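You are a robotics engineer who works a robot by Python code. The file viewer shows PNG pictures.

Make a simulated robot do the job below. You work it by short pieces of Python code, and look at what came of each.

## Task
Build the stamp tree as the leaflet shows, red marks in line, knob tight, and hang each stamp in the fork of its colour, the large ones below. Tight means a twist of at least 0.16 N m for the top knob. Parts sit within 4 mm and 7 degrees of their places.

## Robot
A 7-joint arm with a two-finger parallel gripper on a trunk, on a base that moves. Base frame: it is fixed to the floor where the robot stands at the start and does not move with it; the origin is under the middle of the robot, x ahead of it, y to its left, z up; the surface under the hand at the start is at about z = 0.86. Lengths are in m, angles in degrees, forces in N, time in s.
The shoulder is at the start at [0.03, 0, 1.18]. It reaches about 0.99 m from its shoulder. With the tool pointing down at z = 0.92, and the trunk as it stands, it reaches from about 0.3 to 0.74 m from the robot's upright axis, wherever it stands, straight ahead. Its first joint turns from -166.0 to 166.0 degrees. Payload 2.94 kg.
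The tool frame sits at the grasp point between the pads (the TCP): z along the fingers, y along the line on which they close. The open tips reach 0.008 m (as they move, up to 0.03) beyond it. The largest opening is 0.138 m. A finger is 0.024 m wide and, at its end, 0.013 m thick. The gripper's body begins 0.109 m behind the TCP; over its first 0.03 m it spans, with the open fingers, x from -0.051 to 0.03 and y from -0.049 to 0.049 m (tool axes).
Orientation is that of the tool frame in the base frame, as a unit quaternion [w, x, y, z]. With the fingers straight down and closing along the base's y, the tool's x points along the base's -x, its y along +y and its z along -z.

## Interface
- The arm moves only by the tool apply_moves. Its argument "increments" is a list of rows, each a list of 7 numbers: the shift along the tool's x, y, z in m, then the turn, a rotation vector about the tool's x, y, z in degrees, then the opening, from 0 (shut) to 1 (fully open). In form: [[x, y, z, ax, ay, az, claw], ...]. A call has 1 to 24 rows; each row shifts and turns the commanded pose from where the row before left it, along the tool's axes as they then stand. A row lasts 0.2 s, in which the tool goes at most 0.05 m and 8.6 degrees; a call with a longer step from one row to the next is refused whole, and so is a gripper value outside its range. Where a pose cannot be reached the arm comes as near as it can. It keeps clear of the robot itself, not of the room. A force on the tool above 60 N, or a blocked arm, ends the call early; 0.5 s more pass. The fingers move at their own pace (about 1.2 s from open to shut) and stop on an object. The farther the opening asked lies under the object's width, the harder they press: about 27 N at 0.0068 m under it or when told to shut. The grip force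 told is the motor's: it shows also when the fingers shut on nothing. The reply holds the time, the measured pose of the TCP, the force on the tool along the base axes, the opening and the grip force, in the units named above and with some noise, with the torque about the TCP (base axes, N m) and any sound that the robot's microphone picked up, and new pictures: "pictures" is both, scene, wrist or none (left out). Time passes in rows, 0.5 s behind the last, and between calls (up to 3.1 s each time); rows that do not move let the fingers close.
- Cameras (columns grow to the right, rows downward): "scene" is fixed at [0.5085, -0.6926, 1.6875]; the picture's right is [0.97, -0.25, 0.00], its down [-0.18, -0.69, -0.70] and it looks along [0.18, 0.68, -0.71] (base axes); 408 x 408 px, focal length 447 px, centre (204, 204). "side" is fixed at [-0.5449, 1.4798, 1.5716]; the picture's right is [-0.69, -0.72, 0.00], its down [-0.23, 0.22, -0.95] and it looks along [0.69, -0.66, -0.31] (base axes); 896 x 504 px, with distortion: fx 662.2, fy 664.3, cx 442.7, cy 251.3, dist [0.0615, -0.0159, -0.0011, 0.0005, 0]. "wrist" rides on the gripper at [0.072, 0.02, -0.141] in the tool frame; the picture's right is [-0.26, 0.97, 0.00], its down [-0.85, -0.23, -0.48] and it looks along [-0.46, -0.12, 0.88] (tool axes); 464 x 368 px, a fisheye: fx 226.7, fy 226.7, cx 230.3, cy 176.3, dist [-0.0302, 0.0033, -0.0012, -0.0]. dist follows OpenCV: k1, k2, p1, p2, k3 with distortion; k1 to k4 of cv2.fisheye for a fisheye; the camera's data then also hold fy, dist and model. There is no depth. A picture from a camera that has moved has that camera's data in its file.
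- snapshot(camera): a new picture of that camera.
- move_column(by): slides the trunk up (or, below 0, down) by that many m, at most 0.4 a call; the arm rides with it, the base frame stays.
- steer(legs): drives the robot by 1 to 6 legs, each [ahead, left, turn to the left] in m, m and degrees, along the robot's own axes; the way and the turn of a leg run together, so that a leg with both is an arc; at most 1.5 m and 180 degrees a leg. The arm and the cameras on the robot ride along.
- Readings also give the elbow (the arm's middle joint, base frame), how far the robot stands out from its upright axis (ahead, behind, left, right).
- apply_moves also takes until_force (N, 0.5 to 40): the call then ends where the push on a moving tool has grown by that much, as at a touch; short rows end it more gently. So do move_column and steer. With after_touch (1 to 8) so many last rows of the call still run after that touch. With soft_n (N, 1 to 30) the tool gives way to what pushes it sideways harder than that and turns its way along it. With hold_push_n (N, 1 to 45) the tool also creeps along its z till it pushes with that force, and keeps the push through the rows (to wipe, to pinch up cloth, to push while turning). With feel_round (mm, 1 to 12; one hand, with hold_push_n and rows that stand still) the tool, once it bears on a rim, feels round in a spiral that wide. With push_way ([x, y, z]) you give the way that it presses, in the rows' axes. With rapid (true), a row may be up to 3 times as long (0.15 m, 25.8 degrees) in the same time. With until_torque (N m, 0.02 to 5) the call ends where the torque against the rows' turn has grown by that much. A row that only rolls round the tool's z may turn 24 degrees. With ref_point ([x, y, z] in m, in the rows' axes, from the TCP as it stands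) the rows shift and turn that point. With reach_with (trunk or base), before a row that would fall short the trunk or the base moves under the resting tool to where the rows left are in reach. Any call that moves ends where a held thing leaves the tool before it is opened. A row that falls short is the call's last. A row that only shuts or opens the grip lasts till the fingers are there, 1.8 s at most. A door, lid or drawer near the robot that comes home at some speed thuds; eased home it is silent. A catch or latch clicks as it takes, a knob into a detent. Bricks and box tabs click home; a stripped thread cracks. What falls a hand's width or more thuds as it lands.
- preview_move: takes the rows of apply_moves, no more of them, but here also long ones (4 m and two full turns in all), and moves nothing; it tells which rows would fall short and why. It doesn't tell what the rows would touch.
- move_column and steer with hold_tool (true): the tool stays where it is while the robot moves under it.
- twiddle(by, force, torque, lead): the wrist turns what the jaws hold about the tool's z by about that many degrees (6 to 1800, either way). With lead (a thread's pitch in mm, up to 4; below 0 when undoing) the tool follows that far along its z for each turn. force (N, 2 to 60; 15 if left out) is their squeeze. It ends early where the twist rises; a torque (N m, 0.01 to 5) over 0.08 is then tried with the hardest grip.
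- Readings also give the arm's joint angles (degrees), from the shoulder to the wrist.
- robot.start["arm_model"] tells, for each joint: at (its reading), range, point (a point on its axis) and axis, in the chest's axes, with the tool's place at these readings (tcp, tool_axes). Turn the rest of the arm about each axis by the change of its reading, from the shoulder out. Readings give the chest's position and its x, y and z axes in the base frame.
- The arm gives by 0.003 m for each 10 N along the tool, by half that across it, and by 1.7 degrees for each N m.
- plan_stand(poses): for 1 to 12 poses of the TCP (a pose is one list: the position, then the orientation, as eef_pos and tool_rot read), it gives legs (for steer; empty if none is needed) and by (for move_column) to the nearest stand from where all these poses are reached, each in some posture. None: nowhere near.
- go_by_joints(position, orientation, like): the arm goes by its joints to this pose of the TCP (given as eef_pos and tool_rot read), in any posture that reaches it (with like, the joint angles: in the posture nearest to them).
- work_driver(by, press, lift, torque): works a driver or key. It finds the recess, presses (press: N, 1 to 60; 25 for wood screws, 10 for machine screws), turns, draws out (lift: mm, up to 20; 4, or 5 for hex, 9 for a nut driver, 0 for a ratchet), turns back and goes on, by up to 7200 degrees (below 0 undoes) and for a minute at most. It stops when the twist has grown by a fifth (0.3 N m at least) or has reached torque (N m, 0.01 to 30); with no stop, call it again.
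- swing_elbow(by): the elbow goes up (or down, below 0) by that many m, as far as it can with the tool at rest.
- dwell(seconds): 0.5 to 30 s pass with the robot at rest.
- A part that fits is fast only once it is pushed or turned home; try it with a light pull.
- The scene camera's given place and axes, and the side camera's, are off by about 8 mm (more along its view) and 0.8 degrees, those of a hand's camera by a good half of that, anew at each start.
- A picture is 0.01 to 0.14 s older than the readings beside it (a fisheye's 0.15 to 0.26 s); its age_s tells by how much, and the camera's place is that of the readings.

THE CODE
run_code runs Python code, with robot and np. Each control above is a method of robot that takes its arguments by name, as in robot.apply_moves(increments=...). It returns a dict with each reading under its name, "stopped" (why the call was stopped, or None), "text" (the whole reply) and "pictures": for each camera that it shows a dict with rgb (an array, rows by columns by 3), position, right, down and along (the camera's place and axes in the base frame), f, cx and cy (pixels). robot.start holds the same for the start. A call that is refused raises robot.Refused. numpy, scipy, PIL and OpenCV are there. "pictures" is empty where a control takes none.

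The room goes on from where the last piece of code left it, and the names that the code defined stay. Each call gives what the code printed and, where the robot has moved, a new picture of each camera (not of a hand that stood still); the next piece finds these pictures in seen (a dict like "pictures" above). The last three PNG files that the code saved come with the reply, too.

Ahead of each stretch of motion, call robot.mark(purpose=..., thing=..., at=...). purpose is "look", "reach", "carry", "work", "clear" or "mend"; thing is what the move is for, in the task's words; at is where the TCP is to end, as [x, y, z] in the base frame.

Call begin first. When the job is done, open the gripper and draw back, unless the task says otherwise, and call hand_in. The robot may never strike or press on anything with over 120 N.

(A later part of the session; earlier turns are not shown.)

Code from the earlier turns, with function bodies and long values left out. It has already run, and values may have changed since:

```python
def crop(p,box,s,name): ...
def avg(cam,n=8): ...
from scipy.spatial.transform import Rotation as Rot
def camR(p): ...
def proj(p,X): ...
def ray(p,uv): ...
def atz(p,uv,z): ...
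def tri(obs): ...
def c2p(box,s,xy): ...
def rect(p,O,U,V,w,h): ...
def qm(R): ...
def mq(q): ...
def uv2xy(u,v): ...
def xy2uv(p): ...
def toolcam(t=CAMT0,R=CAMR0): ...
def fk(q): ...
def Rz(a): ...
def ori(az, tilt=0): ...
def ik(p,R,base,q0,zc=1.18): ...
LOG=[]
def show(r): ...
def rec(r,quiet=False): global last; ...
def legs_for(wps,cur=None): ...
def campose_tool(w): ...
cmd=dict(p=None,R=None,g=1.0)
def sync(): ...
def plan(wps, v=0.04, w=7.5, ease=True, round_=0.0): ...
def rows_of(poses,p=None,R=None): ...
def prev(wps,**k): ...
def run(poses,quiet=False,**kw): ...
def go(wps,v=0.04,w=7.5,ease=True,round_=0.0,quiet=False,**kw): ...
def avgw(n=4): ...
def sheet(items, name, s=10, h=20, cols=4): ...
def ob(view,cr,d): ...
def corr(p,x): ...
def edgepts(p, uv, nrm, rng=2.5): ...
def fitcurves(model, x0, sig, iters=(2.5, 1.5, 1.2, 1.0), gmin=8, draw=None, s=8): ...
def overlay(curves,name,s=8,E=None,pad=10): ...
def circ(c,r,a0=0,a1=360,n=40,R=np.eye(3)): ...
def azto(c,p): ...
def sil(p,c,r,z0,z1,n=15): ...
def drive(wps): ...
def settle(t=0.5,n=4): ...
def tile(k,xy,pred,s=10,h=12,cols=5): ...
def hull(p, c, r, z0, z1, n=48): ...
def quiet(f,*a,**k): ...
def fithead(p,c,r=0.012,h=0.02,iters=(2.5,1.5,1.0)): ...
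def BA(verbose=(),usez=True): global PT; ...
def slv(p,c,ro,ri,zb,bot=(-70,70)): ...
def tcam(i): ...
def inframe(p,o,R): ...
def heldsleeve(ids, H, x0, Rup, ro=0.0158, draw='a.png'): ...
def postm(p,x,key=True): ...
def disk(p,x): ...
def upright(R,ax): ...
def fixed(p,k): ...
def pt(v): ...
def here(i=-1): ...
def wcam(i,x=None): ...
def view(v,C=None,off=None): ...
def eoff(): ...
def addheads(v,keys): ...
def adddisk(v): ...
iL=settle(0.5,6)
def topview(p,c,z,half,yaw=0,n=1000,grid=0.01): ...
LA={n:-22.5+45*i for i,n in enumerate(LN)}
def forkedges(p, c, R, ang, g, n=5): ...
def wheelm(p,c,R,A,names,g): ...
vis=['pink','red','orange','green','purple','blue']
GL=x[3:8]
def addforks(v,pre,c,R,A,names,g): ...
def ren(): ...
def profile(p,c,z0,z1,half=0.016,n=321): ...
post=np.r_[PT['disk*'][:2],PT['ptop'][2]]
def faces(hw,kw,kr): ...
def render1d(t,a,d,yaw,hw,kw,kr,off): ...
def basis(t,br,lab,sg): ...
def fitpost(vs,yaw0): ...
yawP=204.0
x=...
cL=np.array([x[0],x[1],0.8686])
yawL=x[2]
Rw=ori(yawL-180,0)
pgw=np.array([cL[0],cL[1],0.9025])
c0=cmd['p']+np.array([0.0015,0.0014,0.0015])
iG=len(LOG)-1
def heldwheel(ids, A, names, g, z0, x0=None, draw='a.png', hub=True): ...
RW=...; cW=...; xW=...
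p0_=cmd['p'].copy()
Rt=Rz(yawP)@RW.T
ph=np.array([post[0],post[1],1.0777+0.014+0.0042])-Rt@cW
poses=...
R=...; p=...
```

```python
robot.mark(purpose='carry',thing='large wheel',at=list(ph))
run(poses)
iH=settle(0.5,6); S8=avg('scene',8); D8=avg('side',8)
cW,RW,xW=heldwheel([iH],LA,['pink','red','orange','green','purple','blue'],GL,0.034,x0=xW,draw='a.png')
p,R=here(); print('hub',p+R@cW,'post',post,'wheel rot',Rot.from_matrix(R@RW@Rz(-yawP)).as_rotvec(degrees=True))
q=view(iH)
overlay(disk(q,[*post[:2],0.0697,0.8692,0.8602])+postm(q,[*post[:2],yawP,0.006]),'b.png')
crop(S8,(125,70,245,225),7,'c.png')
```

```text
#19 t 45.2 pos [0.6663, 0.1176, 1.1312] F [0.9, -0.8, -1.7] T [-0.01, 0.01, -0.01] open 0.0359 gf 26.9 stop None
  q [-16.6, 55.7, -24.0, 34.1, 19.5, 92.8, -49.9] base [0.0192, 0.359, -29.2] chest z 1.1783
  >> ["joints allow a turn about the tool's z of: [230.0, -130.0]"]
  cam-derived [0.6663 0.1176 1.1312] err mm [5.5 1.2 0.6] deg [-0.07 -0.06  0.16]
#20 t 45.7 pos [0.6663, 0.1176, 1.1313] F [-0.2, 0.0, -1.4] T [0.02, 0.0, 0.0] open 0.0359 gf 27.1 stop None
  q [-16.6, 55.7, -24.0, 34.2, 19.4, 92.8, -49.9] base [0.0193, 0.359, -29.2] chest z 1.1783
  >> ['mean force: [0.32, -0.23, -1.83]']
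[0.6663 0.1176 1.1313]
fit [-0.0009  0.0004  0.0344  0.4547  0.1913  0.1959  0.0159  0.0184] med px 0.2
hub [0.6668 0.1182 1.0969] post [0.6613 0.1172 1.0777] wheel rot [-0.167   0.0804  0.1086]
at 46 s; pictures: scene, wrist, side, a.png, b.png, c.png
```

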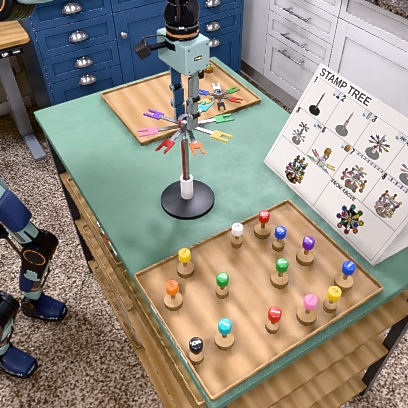

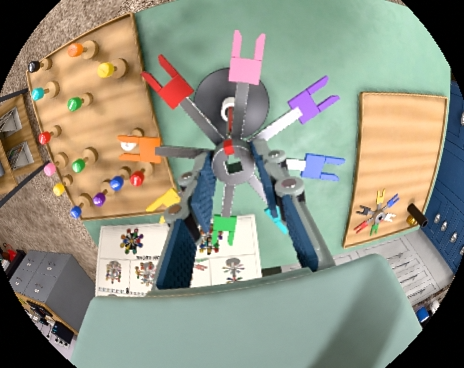

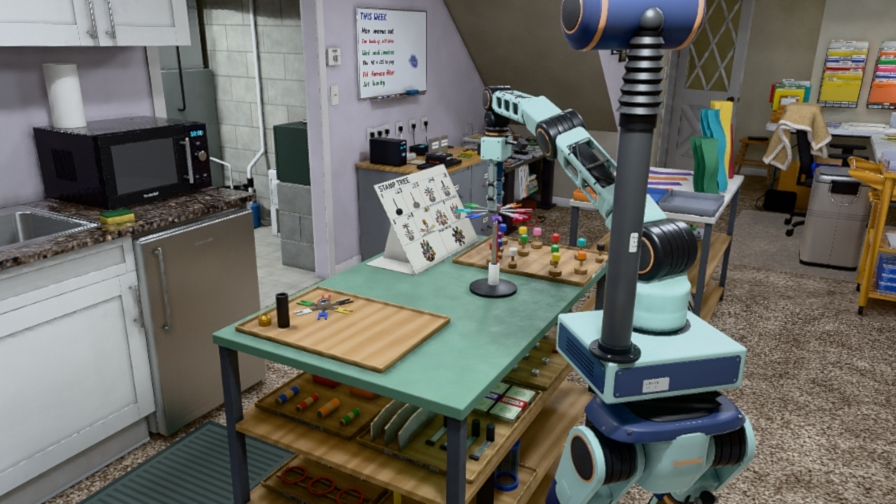

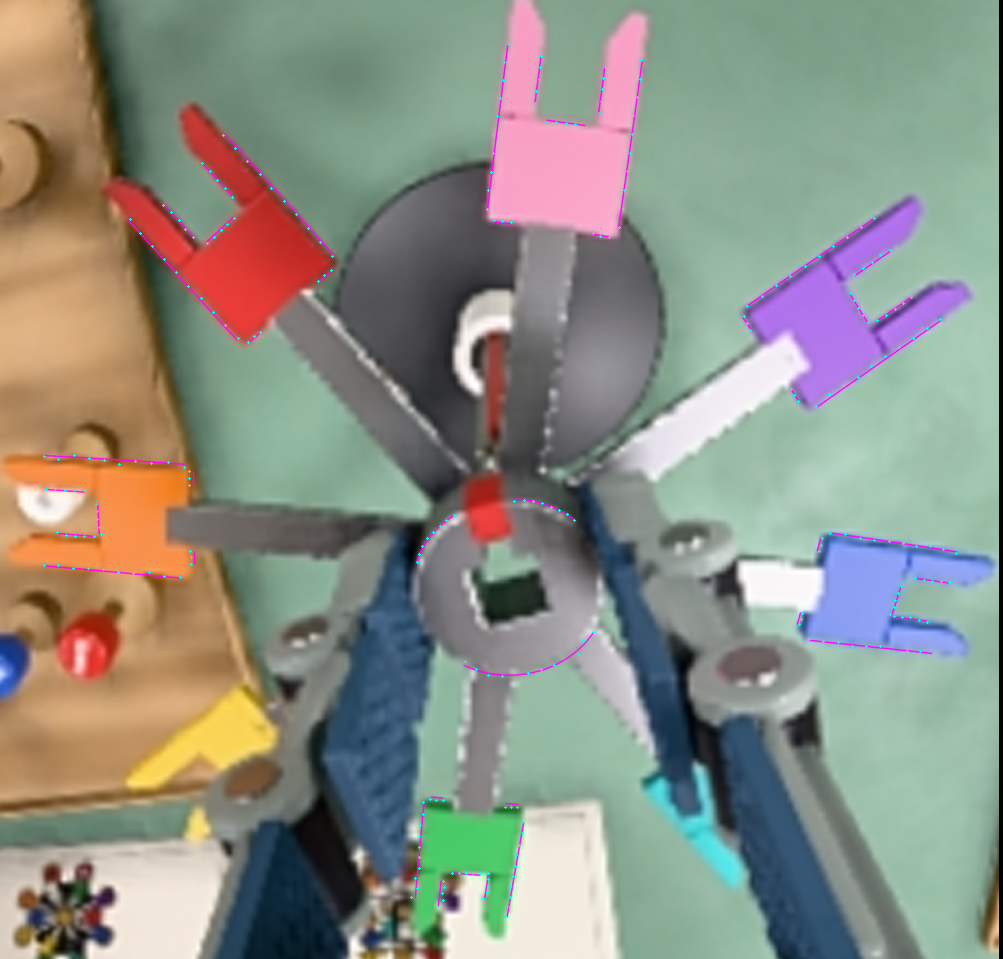

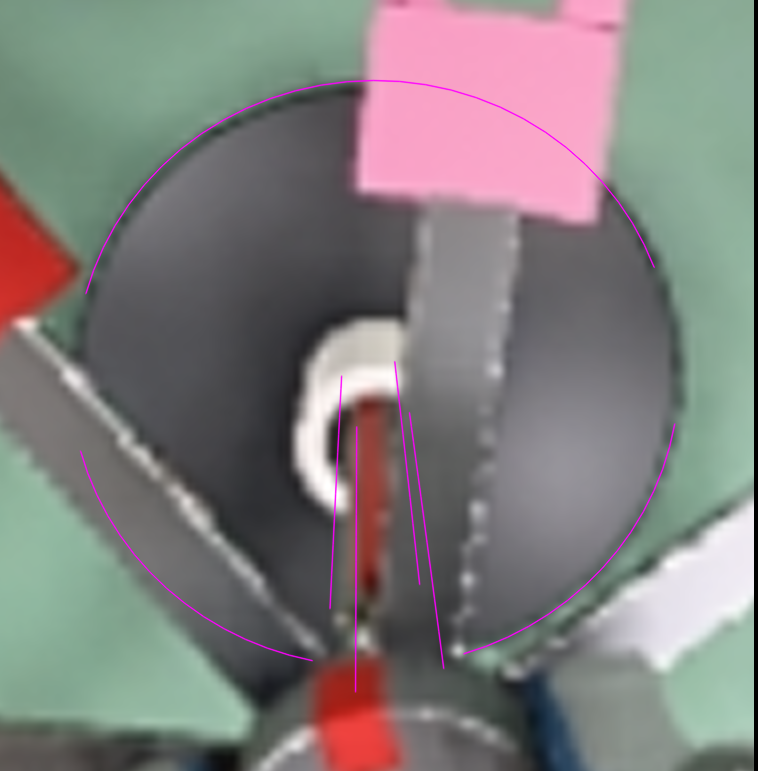

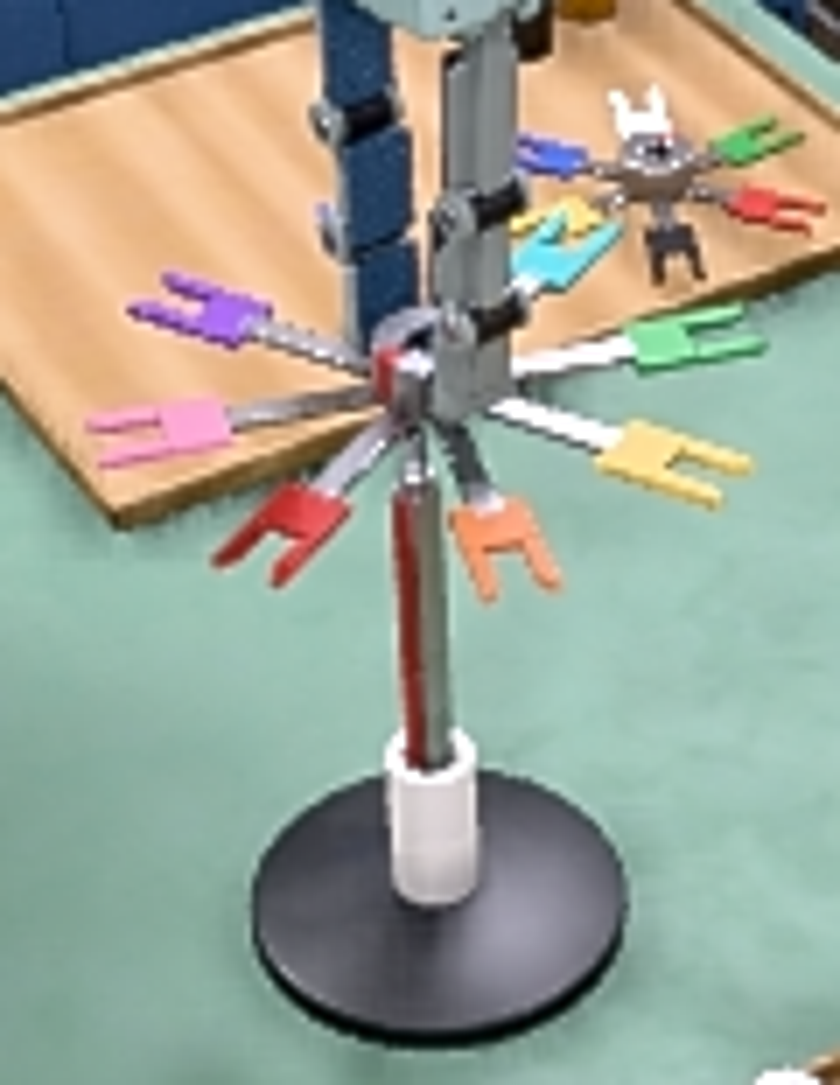

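```python
def picsays(j,keys,dz=0):
    p=view(j)
    def m(x):
        sh=np.r_[x[:2],x[2]]; out=[(q,X+sh) for q,X in disk(p,[*post[:2],0.0697,0.8692,0.8602]) if (proj(q,X)[:,1]>2).all()]
        for k in keys:
            c=PT['h'+k]+sh; out+=hull(p,c,0.012,c[2]-0.01,c[2]+0.01)
        return out
    return fitcurves(m,[0,0,0],[.003,.003,.001],iters=(1.5,1,1))
picsays(iH,['Lyellow','Lorange','Sgreen','Lgreen','Lred','Sblue'])
y=fitcurves(lambda y:disk(q,[y[0],y[1],0.0697,0.8692,0.8602]),post[:2],[.003,.003])
S8c=fixed(S8,'S')
y=fitcurves(lambda y:disk(S8c,[y[0],y[1],0.0697,0.8692,0.8602]),post[:2],[.003,.003]); y=fitcurves(lambda y:disk(view('S'),[y[0],y[1],0.0697,0.8692,0.8602]),post[:2],[.003,.003])
y=fitcurves(lambda y:wheelm(S8c,np.array([y[0],y[1],1.0969]),Rz(y[2]),LA,['pink','red','orange','yellow','green','purple'],GL),[0.6668,0.1182,204],[.003,.003,2],iters=(1.5,1,1))
botW=cW+np.array([0,0,0.0042])
def aim(v,target,R=None):
    # commanded pose that brings the tool point v to target, going by the last reading
    p,Rm=here(); R2=cmd['R'] if R is None else R@Rm.T@cmd['R']; Rf=Rm if R is None else R
    return cmd['p']+(np.array(target)-Rf@v-p),R2
pc,Rc=aim(botW,[post[0],post[1],1.081],Rz(yawP)@RW.T)
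go([(pc+[0,0,0.004],Rc,None),(pc,Rc,None)],v=0.004,ease=False)
print(pt(botW))
```

```text
fit [ 0.0003  0.0007 -0.0003] med px 0.3
fit [0.6635 0.1148] med px 0.25
fit [0.6611 0.1174] med px 0.1
fit [0.6611 0.1173] med px 0.1
fit [  0.6678   0.1195 204.1734] med px 0.27
#21 t 46.9 pos [0.6591, 0.1157, 1.1182] F [0.4, 0.3, -1.6] T [0.04, -0.01, -0.01] open 0.0359 gf 27.0 stop None
  q [-17.5, 53.6, -24.1, 40.6, 19.0, 88.8, -51.1] base [0.0193, 0.359, -29.2] chest z 1.1783
  >> ["joints allow a turn about the tool's z of: [230.0, -130.0]"]
  cam-derived [0.6591 0.1157 1.1182] err mm [ 3.8  0.5 -0.7] deg [-0.15  0.15  0.26]
[0.6595 0.1164 1.0796]
at 47 s; pictures: scene, wrist, side
```

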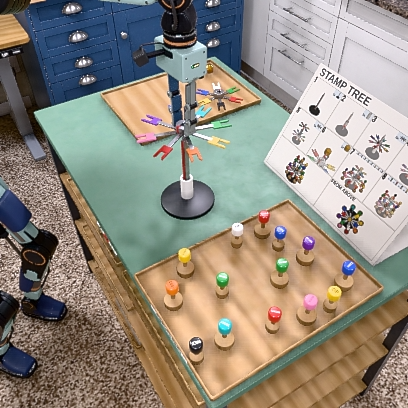

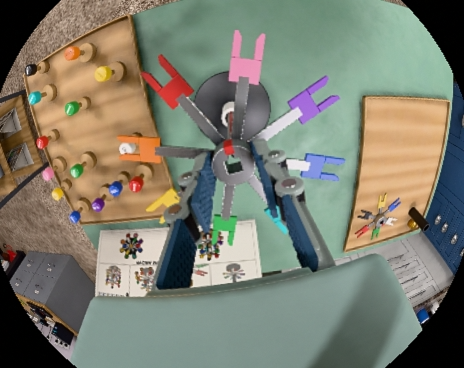

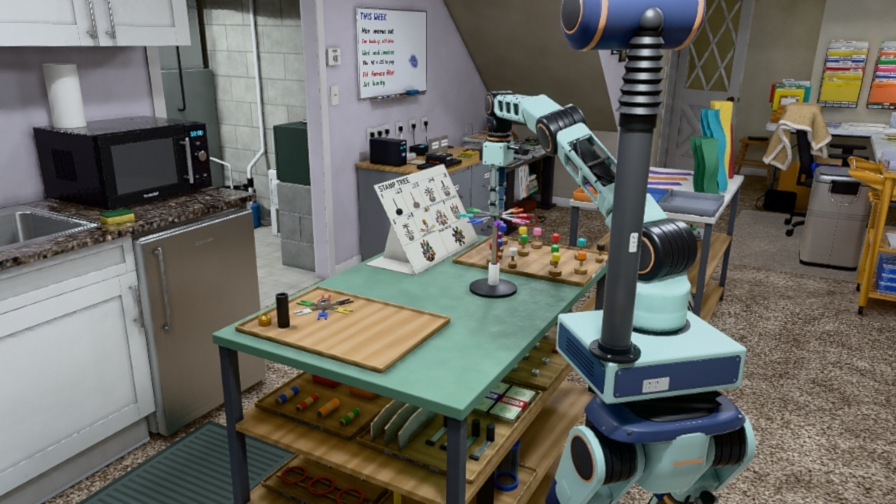

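```python
pc,Rc=aim(botW,[post[0]-0.0005,post[1]-0.0003,1.061])
go([([pc[0],pc[1],cmd['p'][2]-0.003],None,None),(pc,None,None)],v=0.004,ease=False,until_force=3)
print(pt(botW))
iH=settle(0.5,4); S8=avg('scene',8); S8c=fixed(S8,'S')
cW,RW,xW=heldwheel([iH],LA,['pink','red','orange','green','purple','blue'],GL,0.034,x0=xW,draw=None); botW=cW+np.array([0,0,0.0042])
zz=pt(cW)[2]
y=fitcurves(lambda y:wheelm(S8c,np.array([y[0],y[1],zz]),Rz(y[2]),LA,['pink','red','orange','yellow','green','purple'],GL),[*pt(cW)[:2],204],[.003,.003,2],iters=(1.5,1,1))
print(pt(cW))
p,R=here(); q=view(iH)
overlay([(q,circ(post,0.004)),(q,circ(pt(cW)+[0,0,0.016],0.018))]+postm(q,[*post[:2],yawP,0.006]),'a.png',s=12)
```

```text
#22 t 48.4 pos [0.6593, 0.1168, 1.1004] F [-1.2, -0.1, -1.7] T [0.02, 0.01, -0.03] open 0.0359 gf 26.5 stop None
  q [-18.1, 53.5, -23.9, 43.9, 18.8, 85.7, -51.4] base [0.0193, 0.359, -29.2] chest z 1.1783
  >> ["joints allow a turn about the tool's z of: [230.0, -130.0]"]
  cam-derived [0.6593 0.1168 1.1004] err mm [2.7 1.1 0.1] deg [-0.23  0.02  0.26]
[0.6598 0.1174 1.0618]
#23 t 48.9 pos [0.6595, 0.1165, 1.1007] F [0.5, -0.6, -1.0] T [0.02, -0.03, -0.01] open 0.0359 gf 27.0 stop None
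  q [-18.1, 53.5, -23.9, 43.8, 18.8, 85.8, -51.4] base [0.0193, 0.359, -29.2] chest z 1.1783
  >> ['mean force: [-0.21, -0.05, -1.64]']
[0.6595 0.1165 1.1007]
fit [-0.0009  0.0004  0.0344  0.4578  0.242   0.2043  0.0159  0.0184] med px 0.2
fit [  0.6619   0.1174 204.0293] med px 0.29
[0.66   0.1171 1.0663]
at 49 s; pictures: scene, wrist, side, a.png
```

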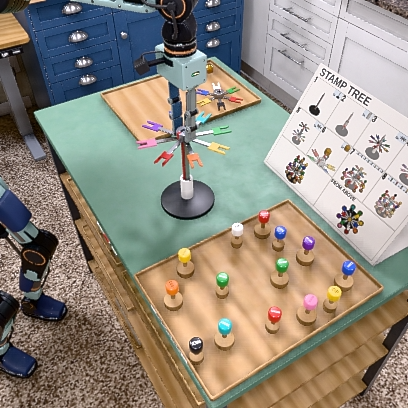

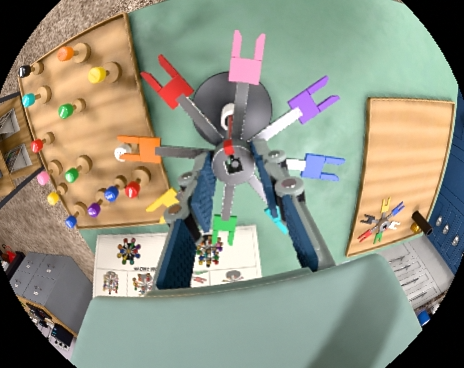

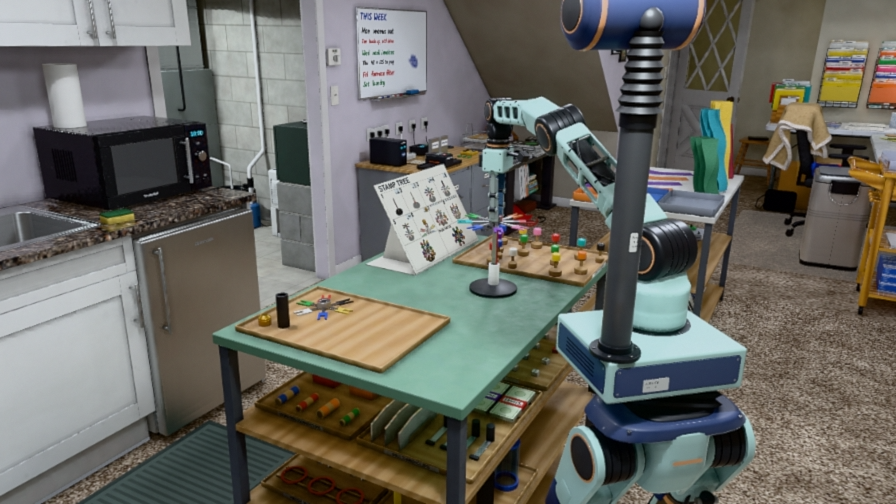

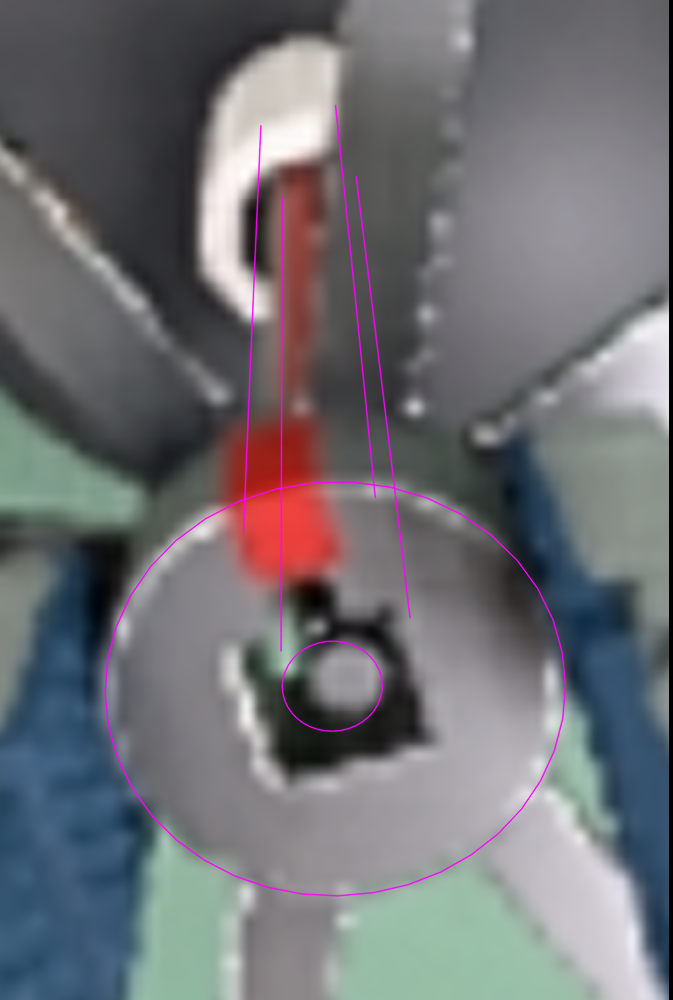

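```python
pc=cmd['p']+np.array([0.0011,0.0007,0])
robot.mark(purpose='carry',thing='large wheel',at=[pc[0],pc[1],0.978])
go([(pc+[0,0,-0.0015],None,None),(pc+[0,0,-0.020],None,None)],v=0.002,ease=False,until_force=3)
print(pt(botW))
crop(LOG[-1]['w'],(200,110,270,190),12,'a.png')
```

```text
#24 t 50.7 pos [0.6597, 0.1185, 1.0907] F [-3.1, 0.5, -1.1] T [0.0, 0.09, 0.05] open 0.0359 gf 27.8 stop stopped in row 7: the force on the tool changed by as much as was asked; the commanded pose now lies on the row's line, as far along as the tool got
  q [-18.2, 54.0, -23.7, 44.4, 18.8, 84.9, -51.4] base [0.0192, 0.359, -29.2] chest z 1.1783
  >> ["joints allow a turn about the tool's z of: [230.0, -130.0]", "stopped in row 7: the force on the tool changed by as much as was asked; the commanded pose now lies on the row's line, as far along as the tool got"]
  cam-derived [0.6597 0.1185 1.0907] err mm [ 2.   2.1 10.4] deg [-0.19  0.38  0.38]
[0.6599 0.1192 1.0521]
at 51 s; pictures: scene, wrist, side, a.png
```

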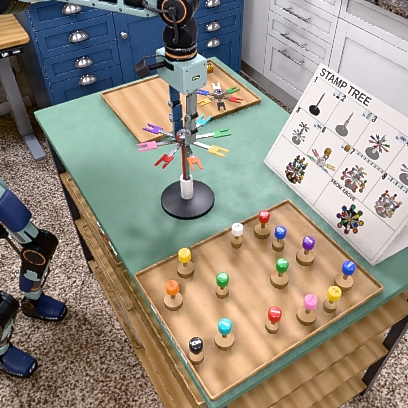

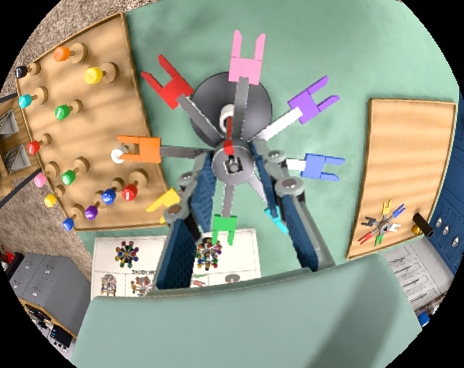

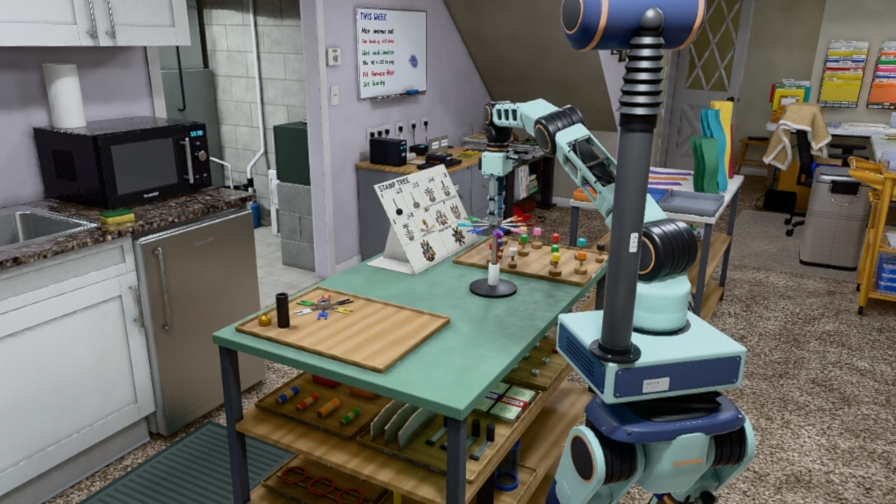

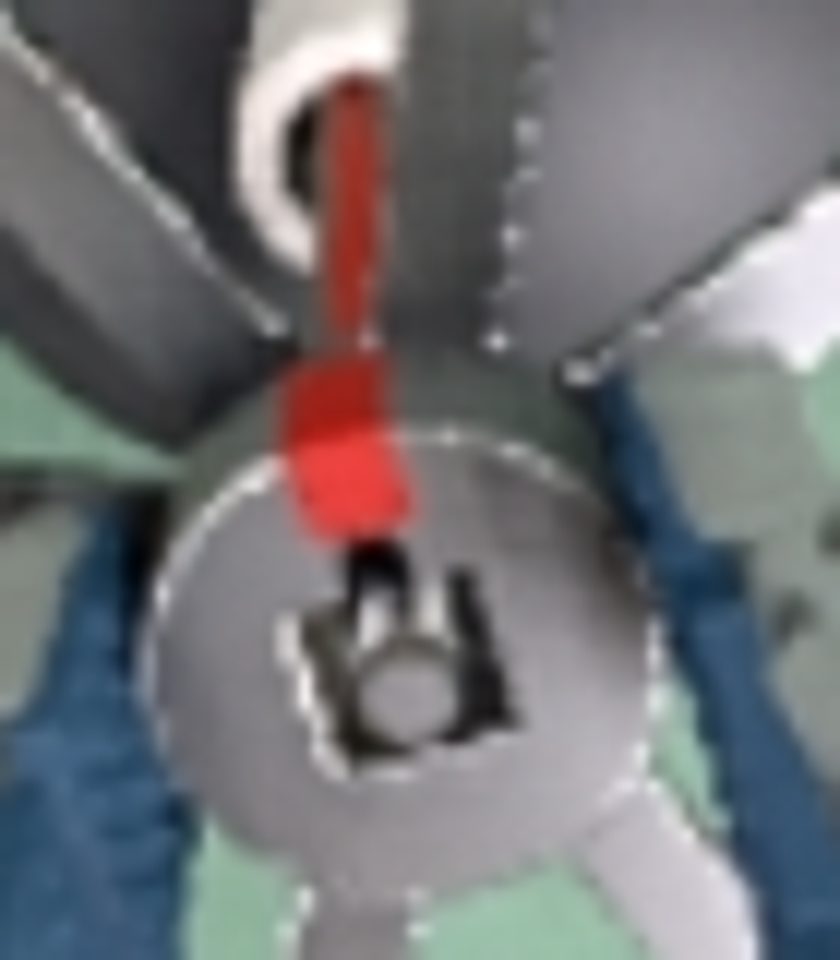

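```python
pc=cmd['p']+np.array([-0.0005,0.0,0])
go([(pc+[0,0,-0.002],None,None),(pc+[0,0,-0.018],None,None)],v=0.003,ease=False,until_force=7,soft_n=2)
print(pt(botW))
crop(LOG[-1]['w'],(200,110,270,190),12,'a.png')
```

```text
#25 t 52.6 pos [0.66, 0.1176, 1.0754] F [-3.8, 2.5, 1.3] T [0.03, 0.09, 0.07] open 0.0359 gf 27.2 stop None
  q [-18.5, 54.1, -23.4, 47.0, 18.7, 82.2, -51.9] base [0.0192, 0.359, -29.2] chest z 1.1783
  >> ["joints allow a turn about the tool's z of: [230.0, -130.0]"]
  cam-derived [0.66   0.1176 1.0754] err mm [ 0.8 -0.9  2.7] deg [ 0.16 -0.2   0.13]
[0.6603 0.1184 1.0368]
at 53 s; pictures: scene, wrist, side, a.png
```

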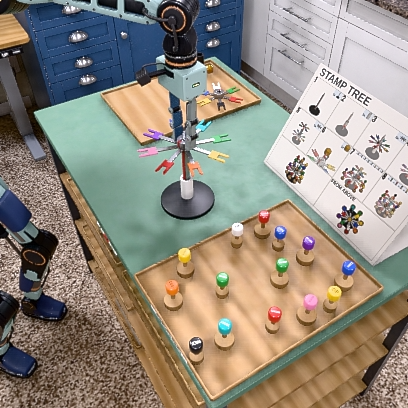

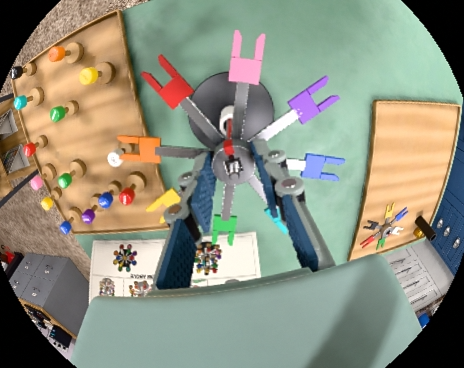

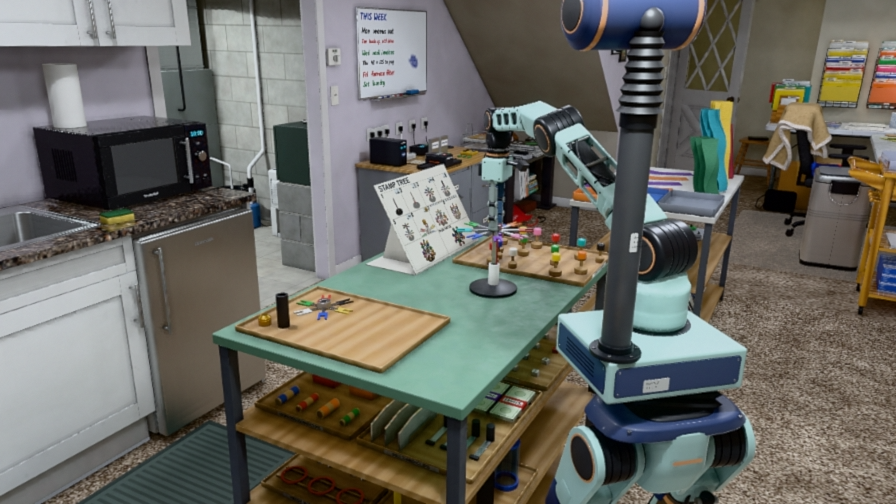

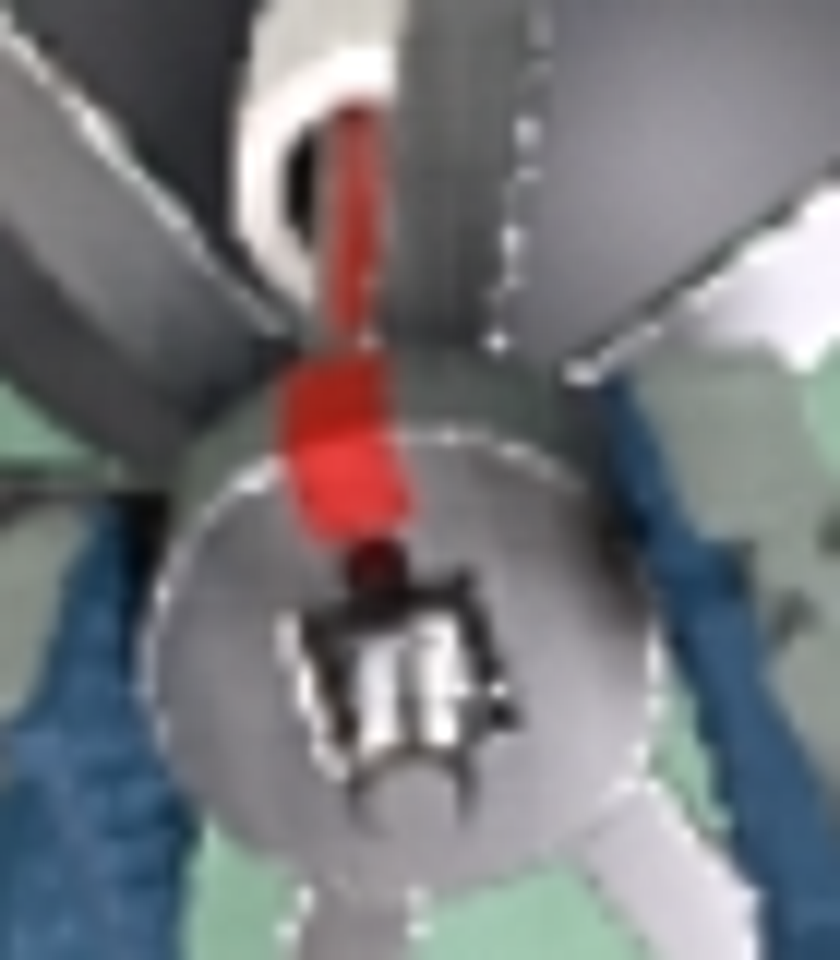

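```python
pc=cmd['p']+np.array([-0.0010,0.0006,0]); dz=pt(botW)[2]-0.939
go([(pc+[0,0,-0.004],None,None),(pc+[0,0,-dz-0.004],None,None)],v=0.005,ease=False,until_force=7,soft_n=2)
print(pt(botW))
```

```text
#26 t 55.6 pos [0.6609, 0.1183, 1.0191] F [-2.2, 0.2, -4.1] T [-0.05, -0.01, 0.06] open 0.0359 gf 26.9 stop stopped in row 13: the force on the tool changed by as much as was asked; the commanded pose now lies on the row's line, as far along as the tool got
  q [-19.0, 56.0, -22.3, 52.7, 18.6, 74.7, -52.6] base [0.0193, 0.359, -29.2] chest z 1.1782
  >> ["joints allow a turn about the tool's z of: [240.0, -130.0]", "stopped in row 13: the force on the tool changed by as much as was asked; the commanded pose now lies on the row's line, as far along as the tool got"]
  cam-derived [0.6609 0.1183 1.0191] err mm [ 2.7 -0.8 48.2] deg [ 0.02 -0.11  0.14]
[0.6612 0.119  0.9805]
at 56 s; pictures: scene, wrist, side
```

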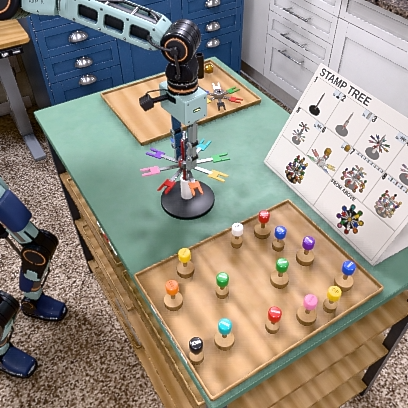

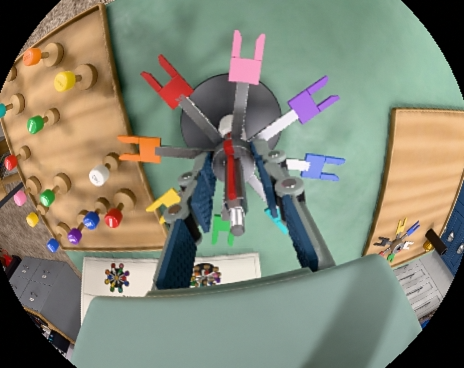

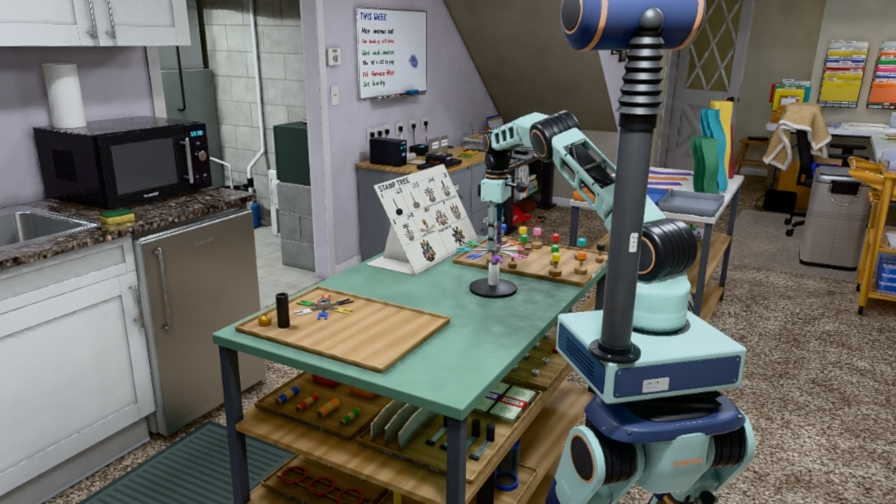

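```python
pc=cmd['p']+np.array([-0.0008,-0.0003,0]); dz=pt(botW)[2]-0.939
go([(pc+[0,0,-0.004],None,None),(pc+[-0.0005,0,-dz-0.003],None,None)],v=0.004,ease=False,until_force=10,soft_n=1)
print(pt(botW))
```

```text
#27 t 58.3 pos [0.6595, 0.1177, 0.9785] F [0.1, 0.3, 1.9] T [0.0, 0.01, 0.04] open 0.0359 gf 26.6 stop None
  q [-18.9, 58.3, -21.3, 55.3, 18.9, 69.9, -52.9] base [0.0193, 0.359, -29.2] chest z 1.1784
  >> ["joints allow a turn about the tool's z of: [240.0, -130.0]"]
  cam-derived [0.6595 0.1177 0.9785] err mm [-0.1 -0.3  3.9] deg [-0.09 -0.14  0.  ]
[0.6599 0.1183 0.9399]
at 58 s; pictures: scene, wrist, side
```

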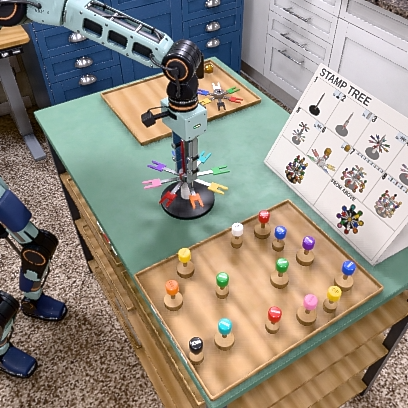

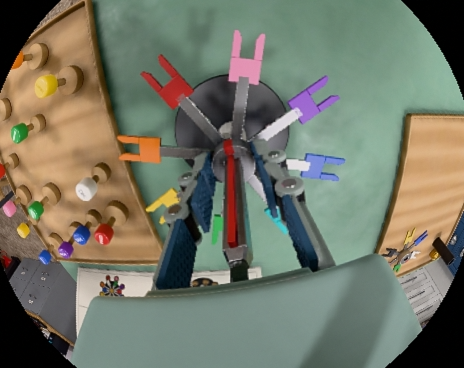

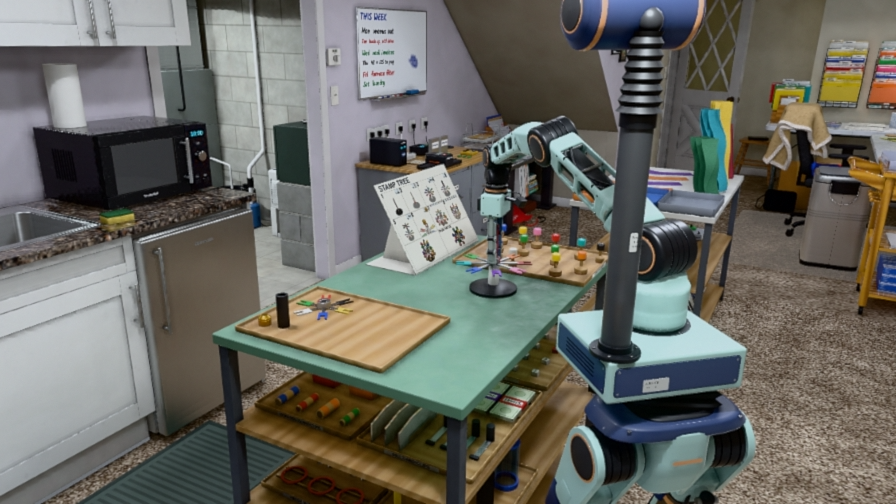

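```python
zWheelL=pt(cW)[2]
robot.mark(purpose='clear',thing='large wheel',at=[0.66,0.118,1.125])
run([(cmd['p'],cmd['R'],0.40)],quiet=True)
sync(); p0_=cmd['p'].copy()
bt=PT['btop*']; Rb=ori(23,45); pgb=np.array([bt[0],bt[1],0.936])-Rb[:,2]*0.018
poses=plan([(p0_+[0,0,0.15],None,None),([0.672,0.24,1.125],ori(23,10),None),(pgb-Rb[:,2]*0.065+[0,0,0.01],Rb,None),(pgb,Rb,None)],v=0.042,round_=0.03)
poses=poses[:-1]+[((poses[-2][0]+poses[-1][0]*2)/3,Rb,0.40),poses[-1]]
print(len(poses),robot.preview_move(increments=rows_of(poses[:24]))['text'])
for p,R,g in poses[:8]: print(p)
```

```text
22 every row is in reach
[0.6604 0.1179 0.9979]
[0.6604 0.1179 1.0387]
[0.6604 0.1179 1.0796]
[0.6609 0.1229 1.1153]
[0.6638 0.1536 1.1253]
[0.6677 0.1942 1.1251]
[0.6722 0.2346 1.1238]
[0.6806 0.2735 1.1159]
at 59 s; pictures: scene, wrist, side
```

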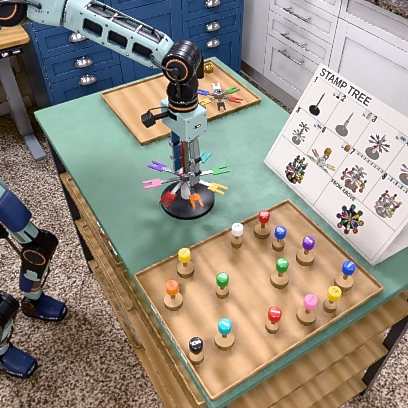

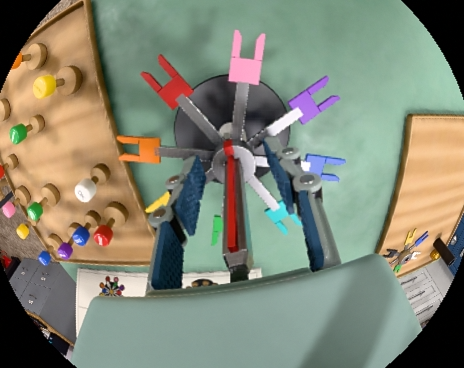

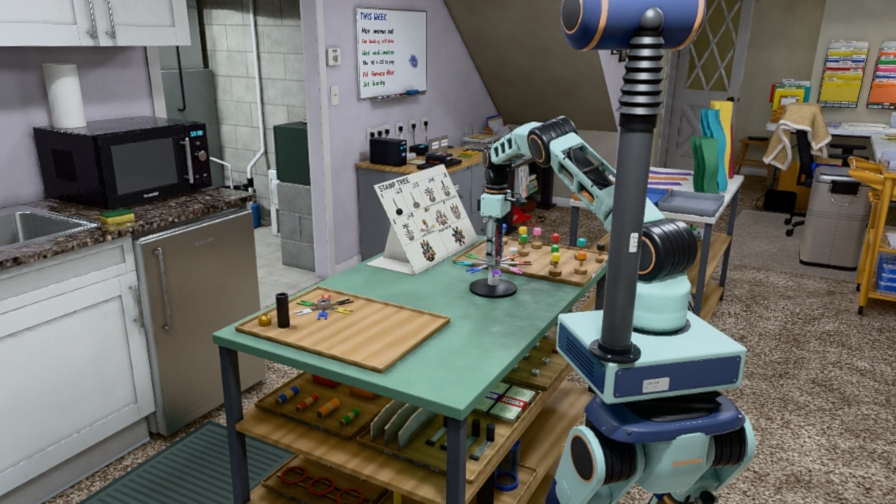

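```python
avgw(4); iRel=len(LOG)-1
poses=plan([(p0_+[0,0,0.16],None,None),([0.672,0.24,1.135],ori(23,10),None),(pgb-Rb[:,2]*0.065+[0,0,0.01],Rb,None),(pgb,Rb,None)],v=0.042,round_=0.03)
poses=poses[:-1]+[((poses[-2][0]+poses[-1][0]*2)/3,Rb,0.40),poses[-1]]
robot.mark(purpose='clear',thing='large wheel',at=[0.66,0.118,1.135])
robot.mark(purpose='reach',thing='black sleeve',at=list(pgb))
run(poses)
i=settle(0.5,4); q=view(i)
xb2=fitcurves(lambda x: slv(q,np.array([x[0],x[1],x[2]]),0.0157,0.0104,x[2]-0.085),[*bt],[.003,.003,.002],draw='a.png')
p,R=here(); print('axis point in tool',R.T@(np.r_[xb2[:2],0.936]-p))
```

```text
#29 t 64.0 pos [0.8274, 0.7013, 0.9488] F [0.4, 0.1, 0.4] T [0.04, -0.01, -0.02] open 0.0551 gf 0.0 stop None
  q [-61.6, 68.8, -16.7, 51.6, 31.1, 17.4, -16.7] base [0.0192, 0.359, -29.2] chest z 1.1787
  >> ["joints allow a turn about the tool's z of: [210.0, -210.0]"]
  cam-derived [0.8274 0.7013 0.9488] err mm [-0.1  1.4  0.1] deg [-0.07  0.12 -0.29]
#30 t 64.5 pos [0.8274, 0.7012, 0.9488] F [-0.3, 0.4, -0.1] T [0.03, 0.02, 0.02] open 0.0551 gf 0.1 stop None
  q [-61.5, 68.8, -16.7, 51.7, 31.2, 17.3, -16.8] base [0.0193, 0.359, -29.2] chest z 1.1786
  >> ['mean force: [-0.07, 0.17, -0.18]']
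[0.8274 0.7012 0.9488]
fit [0.8392 0.7068 0.95  ] med px 0.2
axis point in tool [-0.0002  0.0006  0.0183]
at 64 s; pictures: scene, wrist, side, a.png
```

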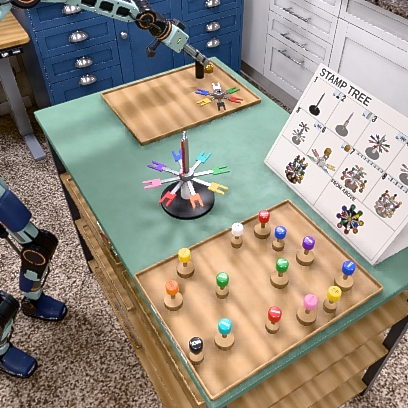

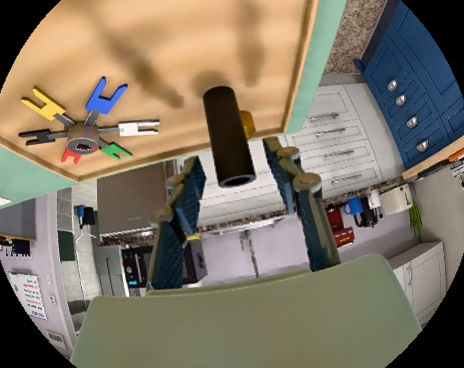

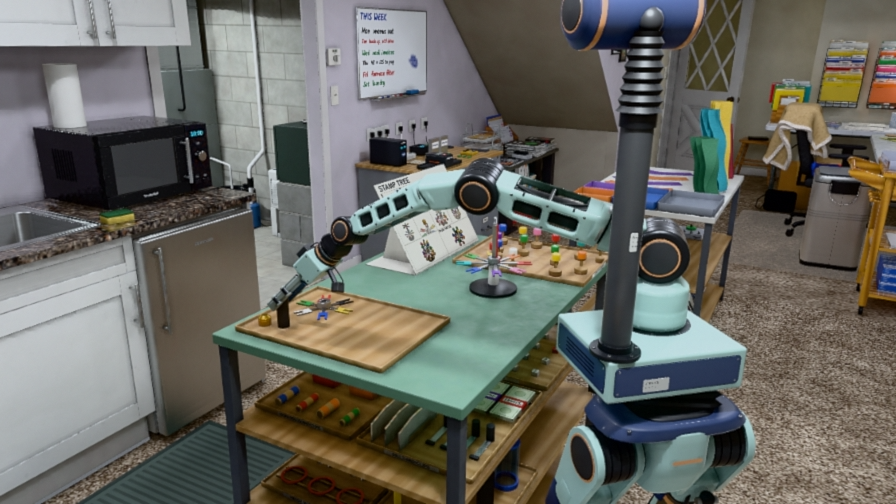

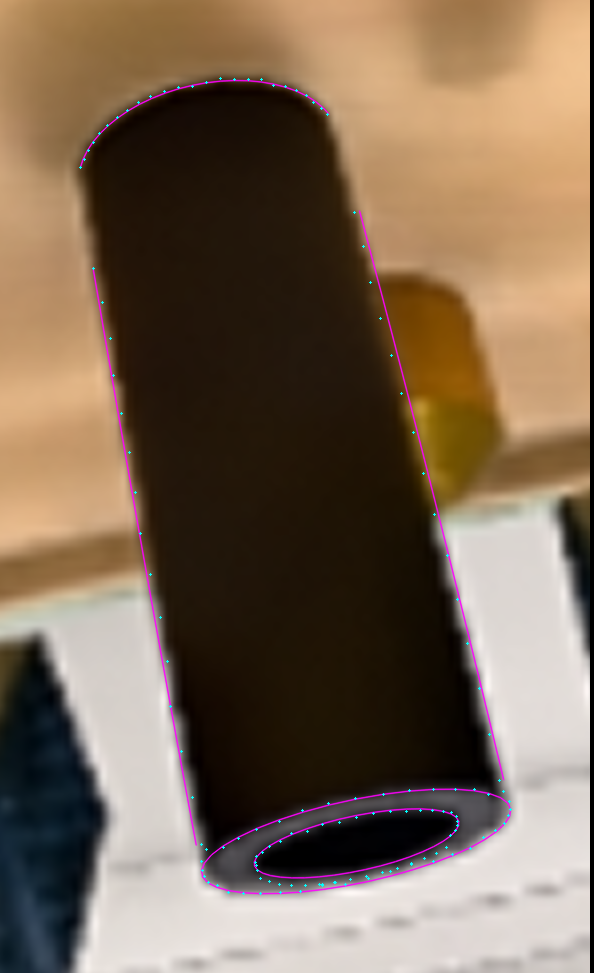

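```python
run([(cmd['p'],cmd['R'],0.12)]); avgw(4); iG=len(LOG)-1
p4,R4=here(); Rup=R4.T
o,ax,x=heldsleeve([iG],0.085,[*(xb2-p4),0,0,0.0104],Rup,ro=0.0157,draw=None)
print(o,ax,R4.T@(xb2-p4))
SL=dict(top=o,ax=ax,H=0.085); bot=o-ax*0.085
sync(); p0_=cmd['p'].copy()
Rins=upright(ori(-18,45),ax); ph=np.array([post[0]-0.001,post[1],1.088])-Rins@bot
robot.mark(purpose='carry',thing='black sleeve',at=list(ph))
go([(p0_+[-0.004,-0.002,0.07],None,None),([0.68,0.27,1.195],ori(-6,45),None),(ph+[0,0,0.02],Rins,None),(ph,Rins,None)],v=0.042,round_=0.025)
iH=settle(0.5,6); S8=avg('scene',8); D8=avg('side',8)
o,ax,x=heldsleeve([iH],0.085,x,Rup,ro=0.0157,draw=None); SL=dict(top=o,ax=ax,H=0.085); bot=o-ax*0.085
top=pt(o); b=pt(bot); print(top,b); cur=[]
for q in (view(iH),fixed(S8,'S'),fixed(D8,'D')):
    a=azto(top,q)
    cur+=[(q,circ(top,0.0157)),(q,circ(b,0.0157,a-90,a+90)),(q,circ(post,0.004))]+sil(q,b,0.0157,b[2],b[2]+0.04)+sil(q,post,0.004,1.06,1.078)+[(q,X[9:]) for _,X in postm(q,[*post[:2],yawP,0.006])]
overlay(cur,'a.png',s=10)
```

```text
#31 t 65.2 pos [0.8274, 0.7013, 0.9488] F [-0.1, -0.6, 0.5] T [-0.01, -0.01, 0.04] open 0.0309 gf 26.7 stop None
  q [-61.5, 68.8, -16.6, 51.7, 31.2, 17.3, -16.8] base [0.0193, 0.359, -29.2] chest z 1.1786
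  >> ['mean force: [0.1, 0.35, 0.28]', "joints allow a turn about the tool's z of: [210.0, -210.0]"]
  cam-derived [0.8274 0.7013 0.9488] err mm [-0.1  1.4  0.1] deg [-0.07  0.12 -0.29]
fit [ 0.0126  0.0055  0.0009 -0.0051  0.0075  0.0106] med px 0.21
[-0.0104  0.0002  0.0091] [-0.7116  0.0015 -0.7026] [-0.0101  0.0005  0.0084]
#32 t 69.6 pos [0.6511, 0.1165, 1.1732] F [-0.3, 0.3, -0.7] T [-0.03, -0.02, -0.02] open 0.0309 gf 27.2 stop None
  q [-28.6, 17.9, -25.1, 104.4, 39.0, 16.9, -37.3] base [0.0192, 0.359, -29.2] chest z 1.1783
  >> ["joints allow a turn about the tool's z of: [230.0, -220.0]"]
  cam-derived [0.6511 0.1165 1.1732] err mm [ 4.  -4.7  1.2] deg [ 0.06 -0.24  0.25]
#33 t 70.1 pos [0.6512, 0.1162, 1.1729] F [-0.3, 0.6, 0.0] T [0.02, 0.0, -0.03] open 0.0309 gf 27.2 stop None
  q [-28.5, 18.0, -25.0, 104.4, 39.1, 16.9, -37.4] base [0.0193, 0.359, -29.2] chest z 1.1783
  >> ['mean force: [-0.12, 0.04, -0.12]']
[0.6512 0.1162 1.1729]
fit [ 0.0131  0.0056  0.0008 -0.005   0.0106  0.0107] med px 0.28
[0.6648 0.1119 1.1739] [0.6649 0.1122 1.0889]
at 70 s; pictures: scene, wrist, side, a.png
```

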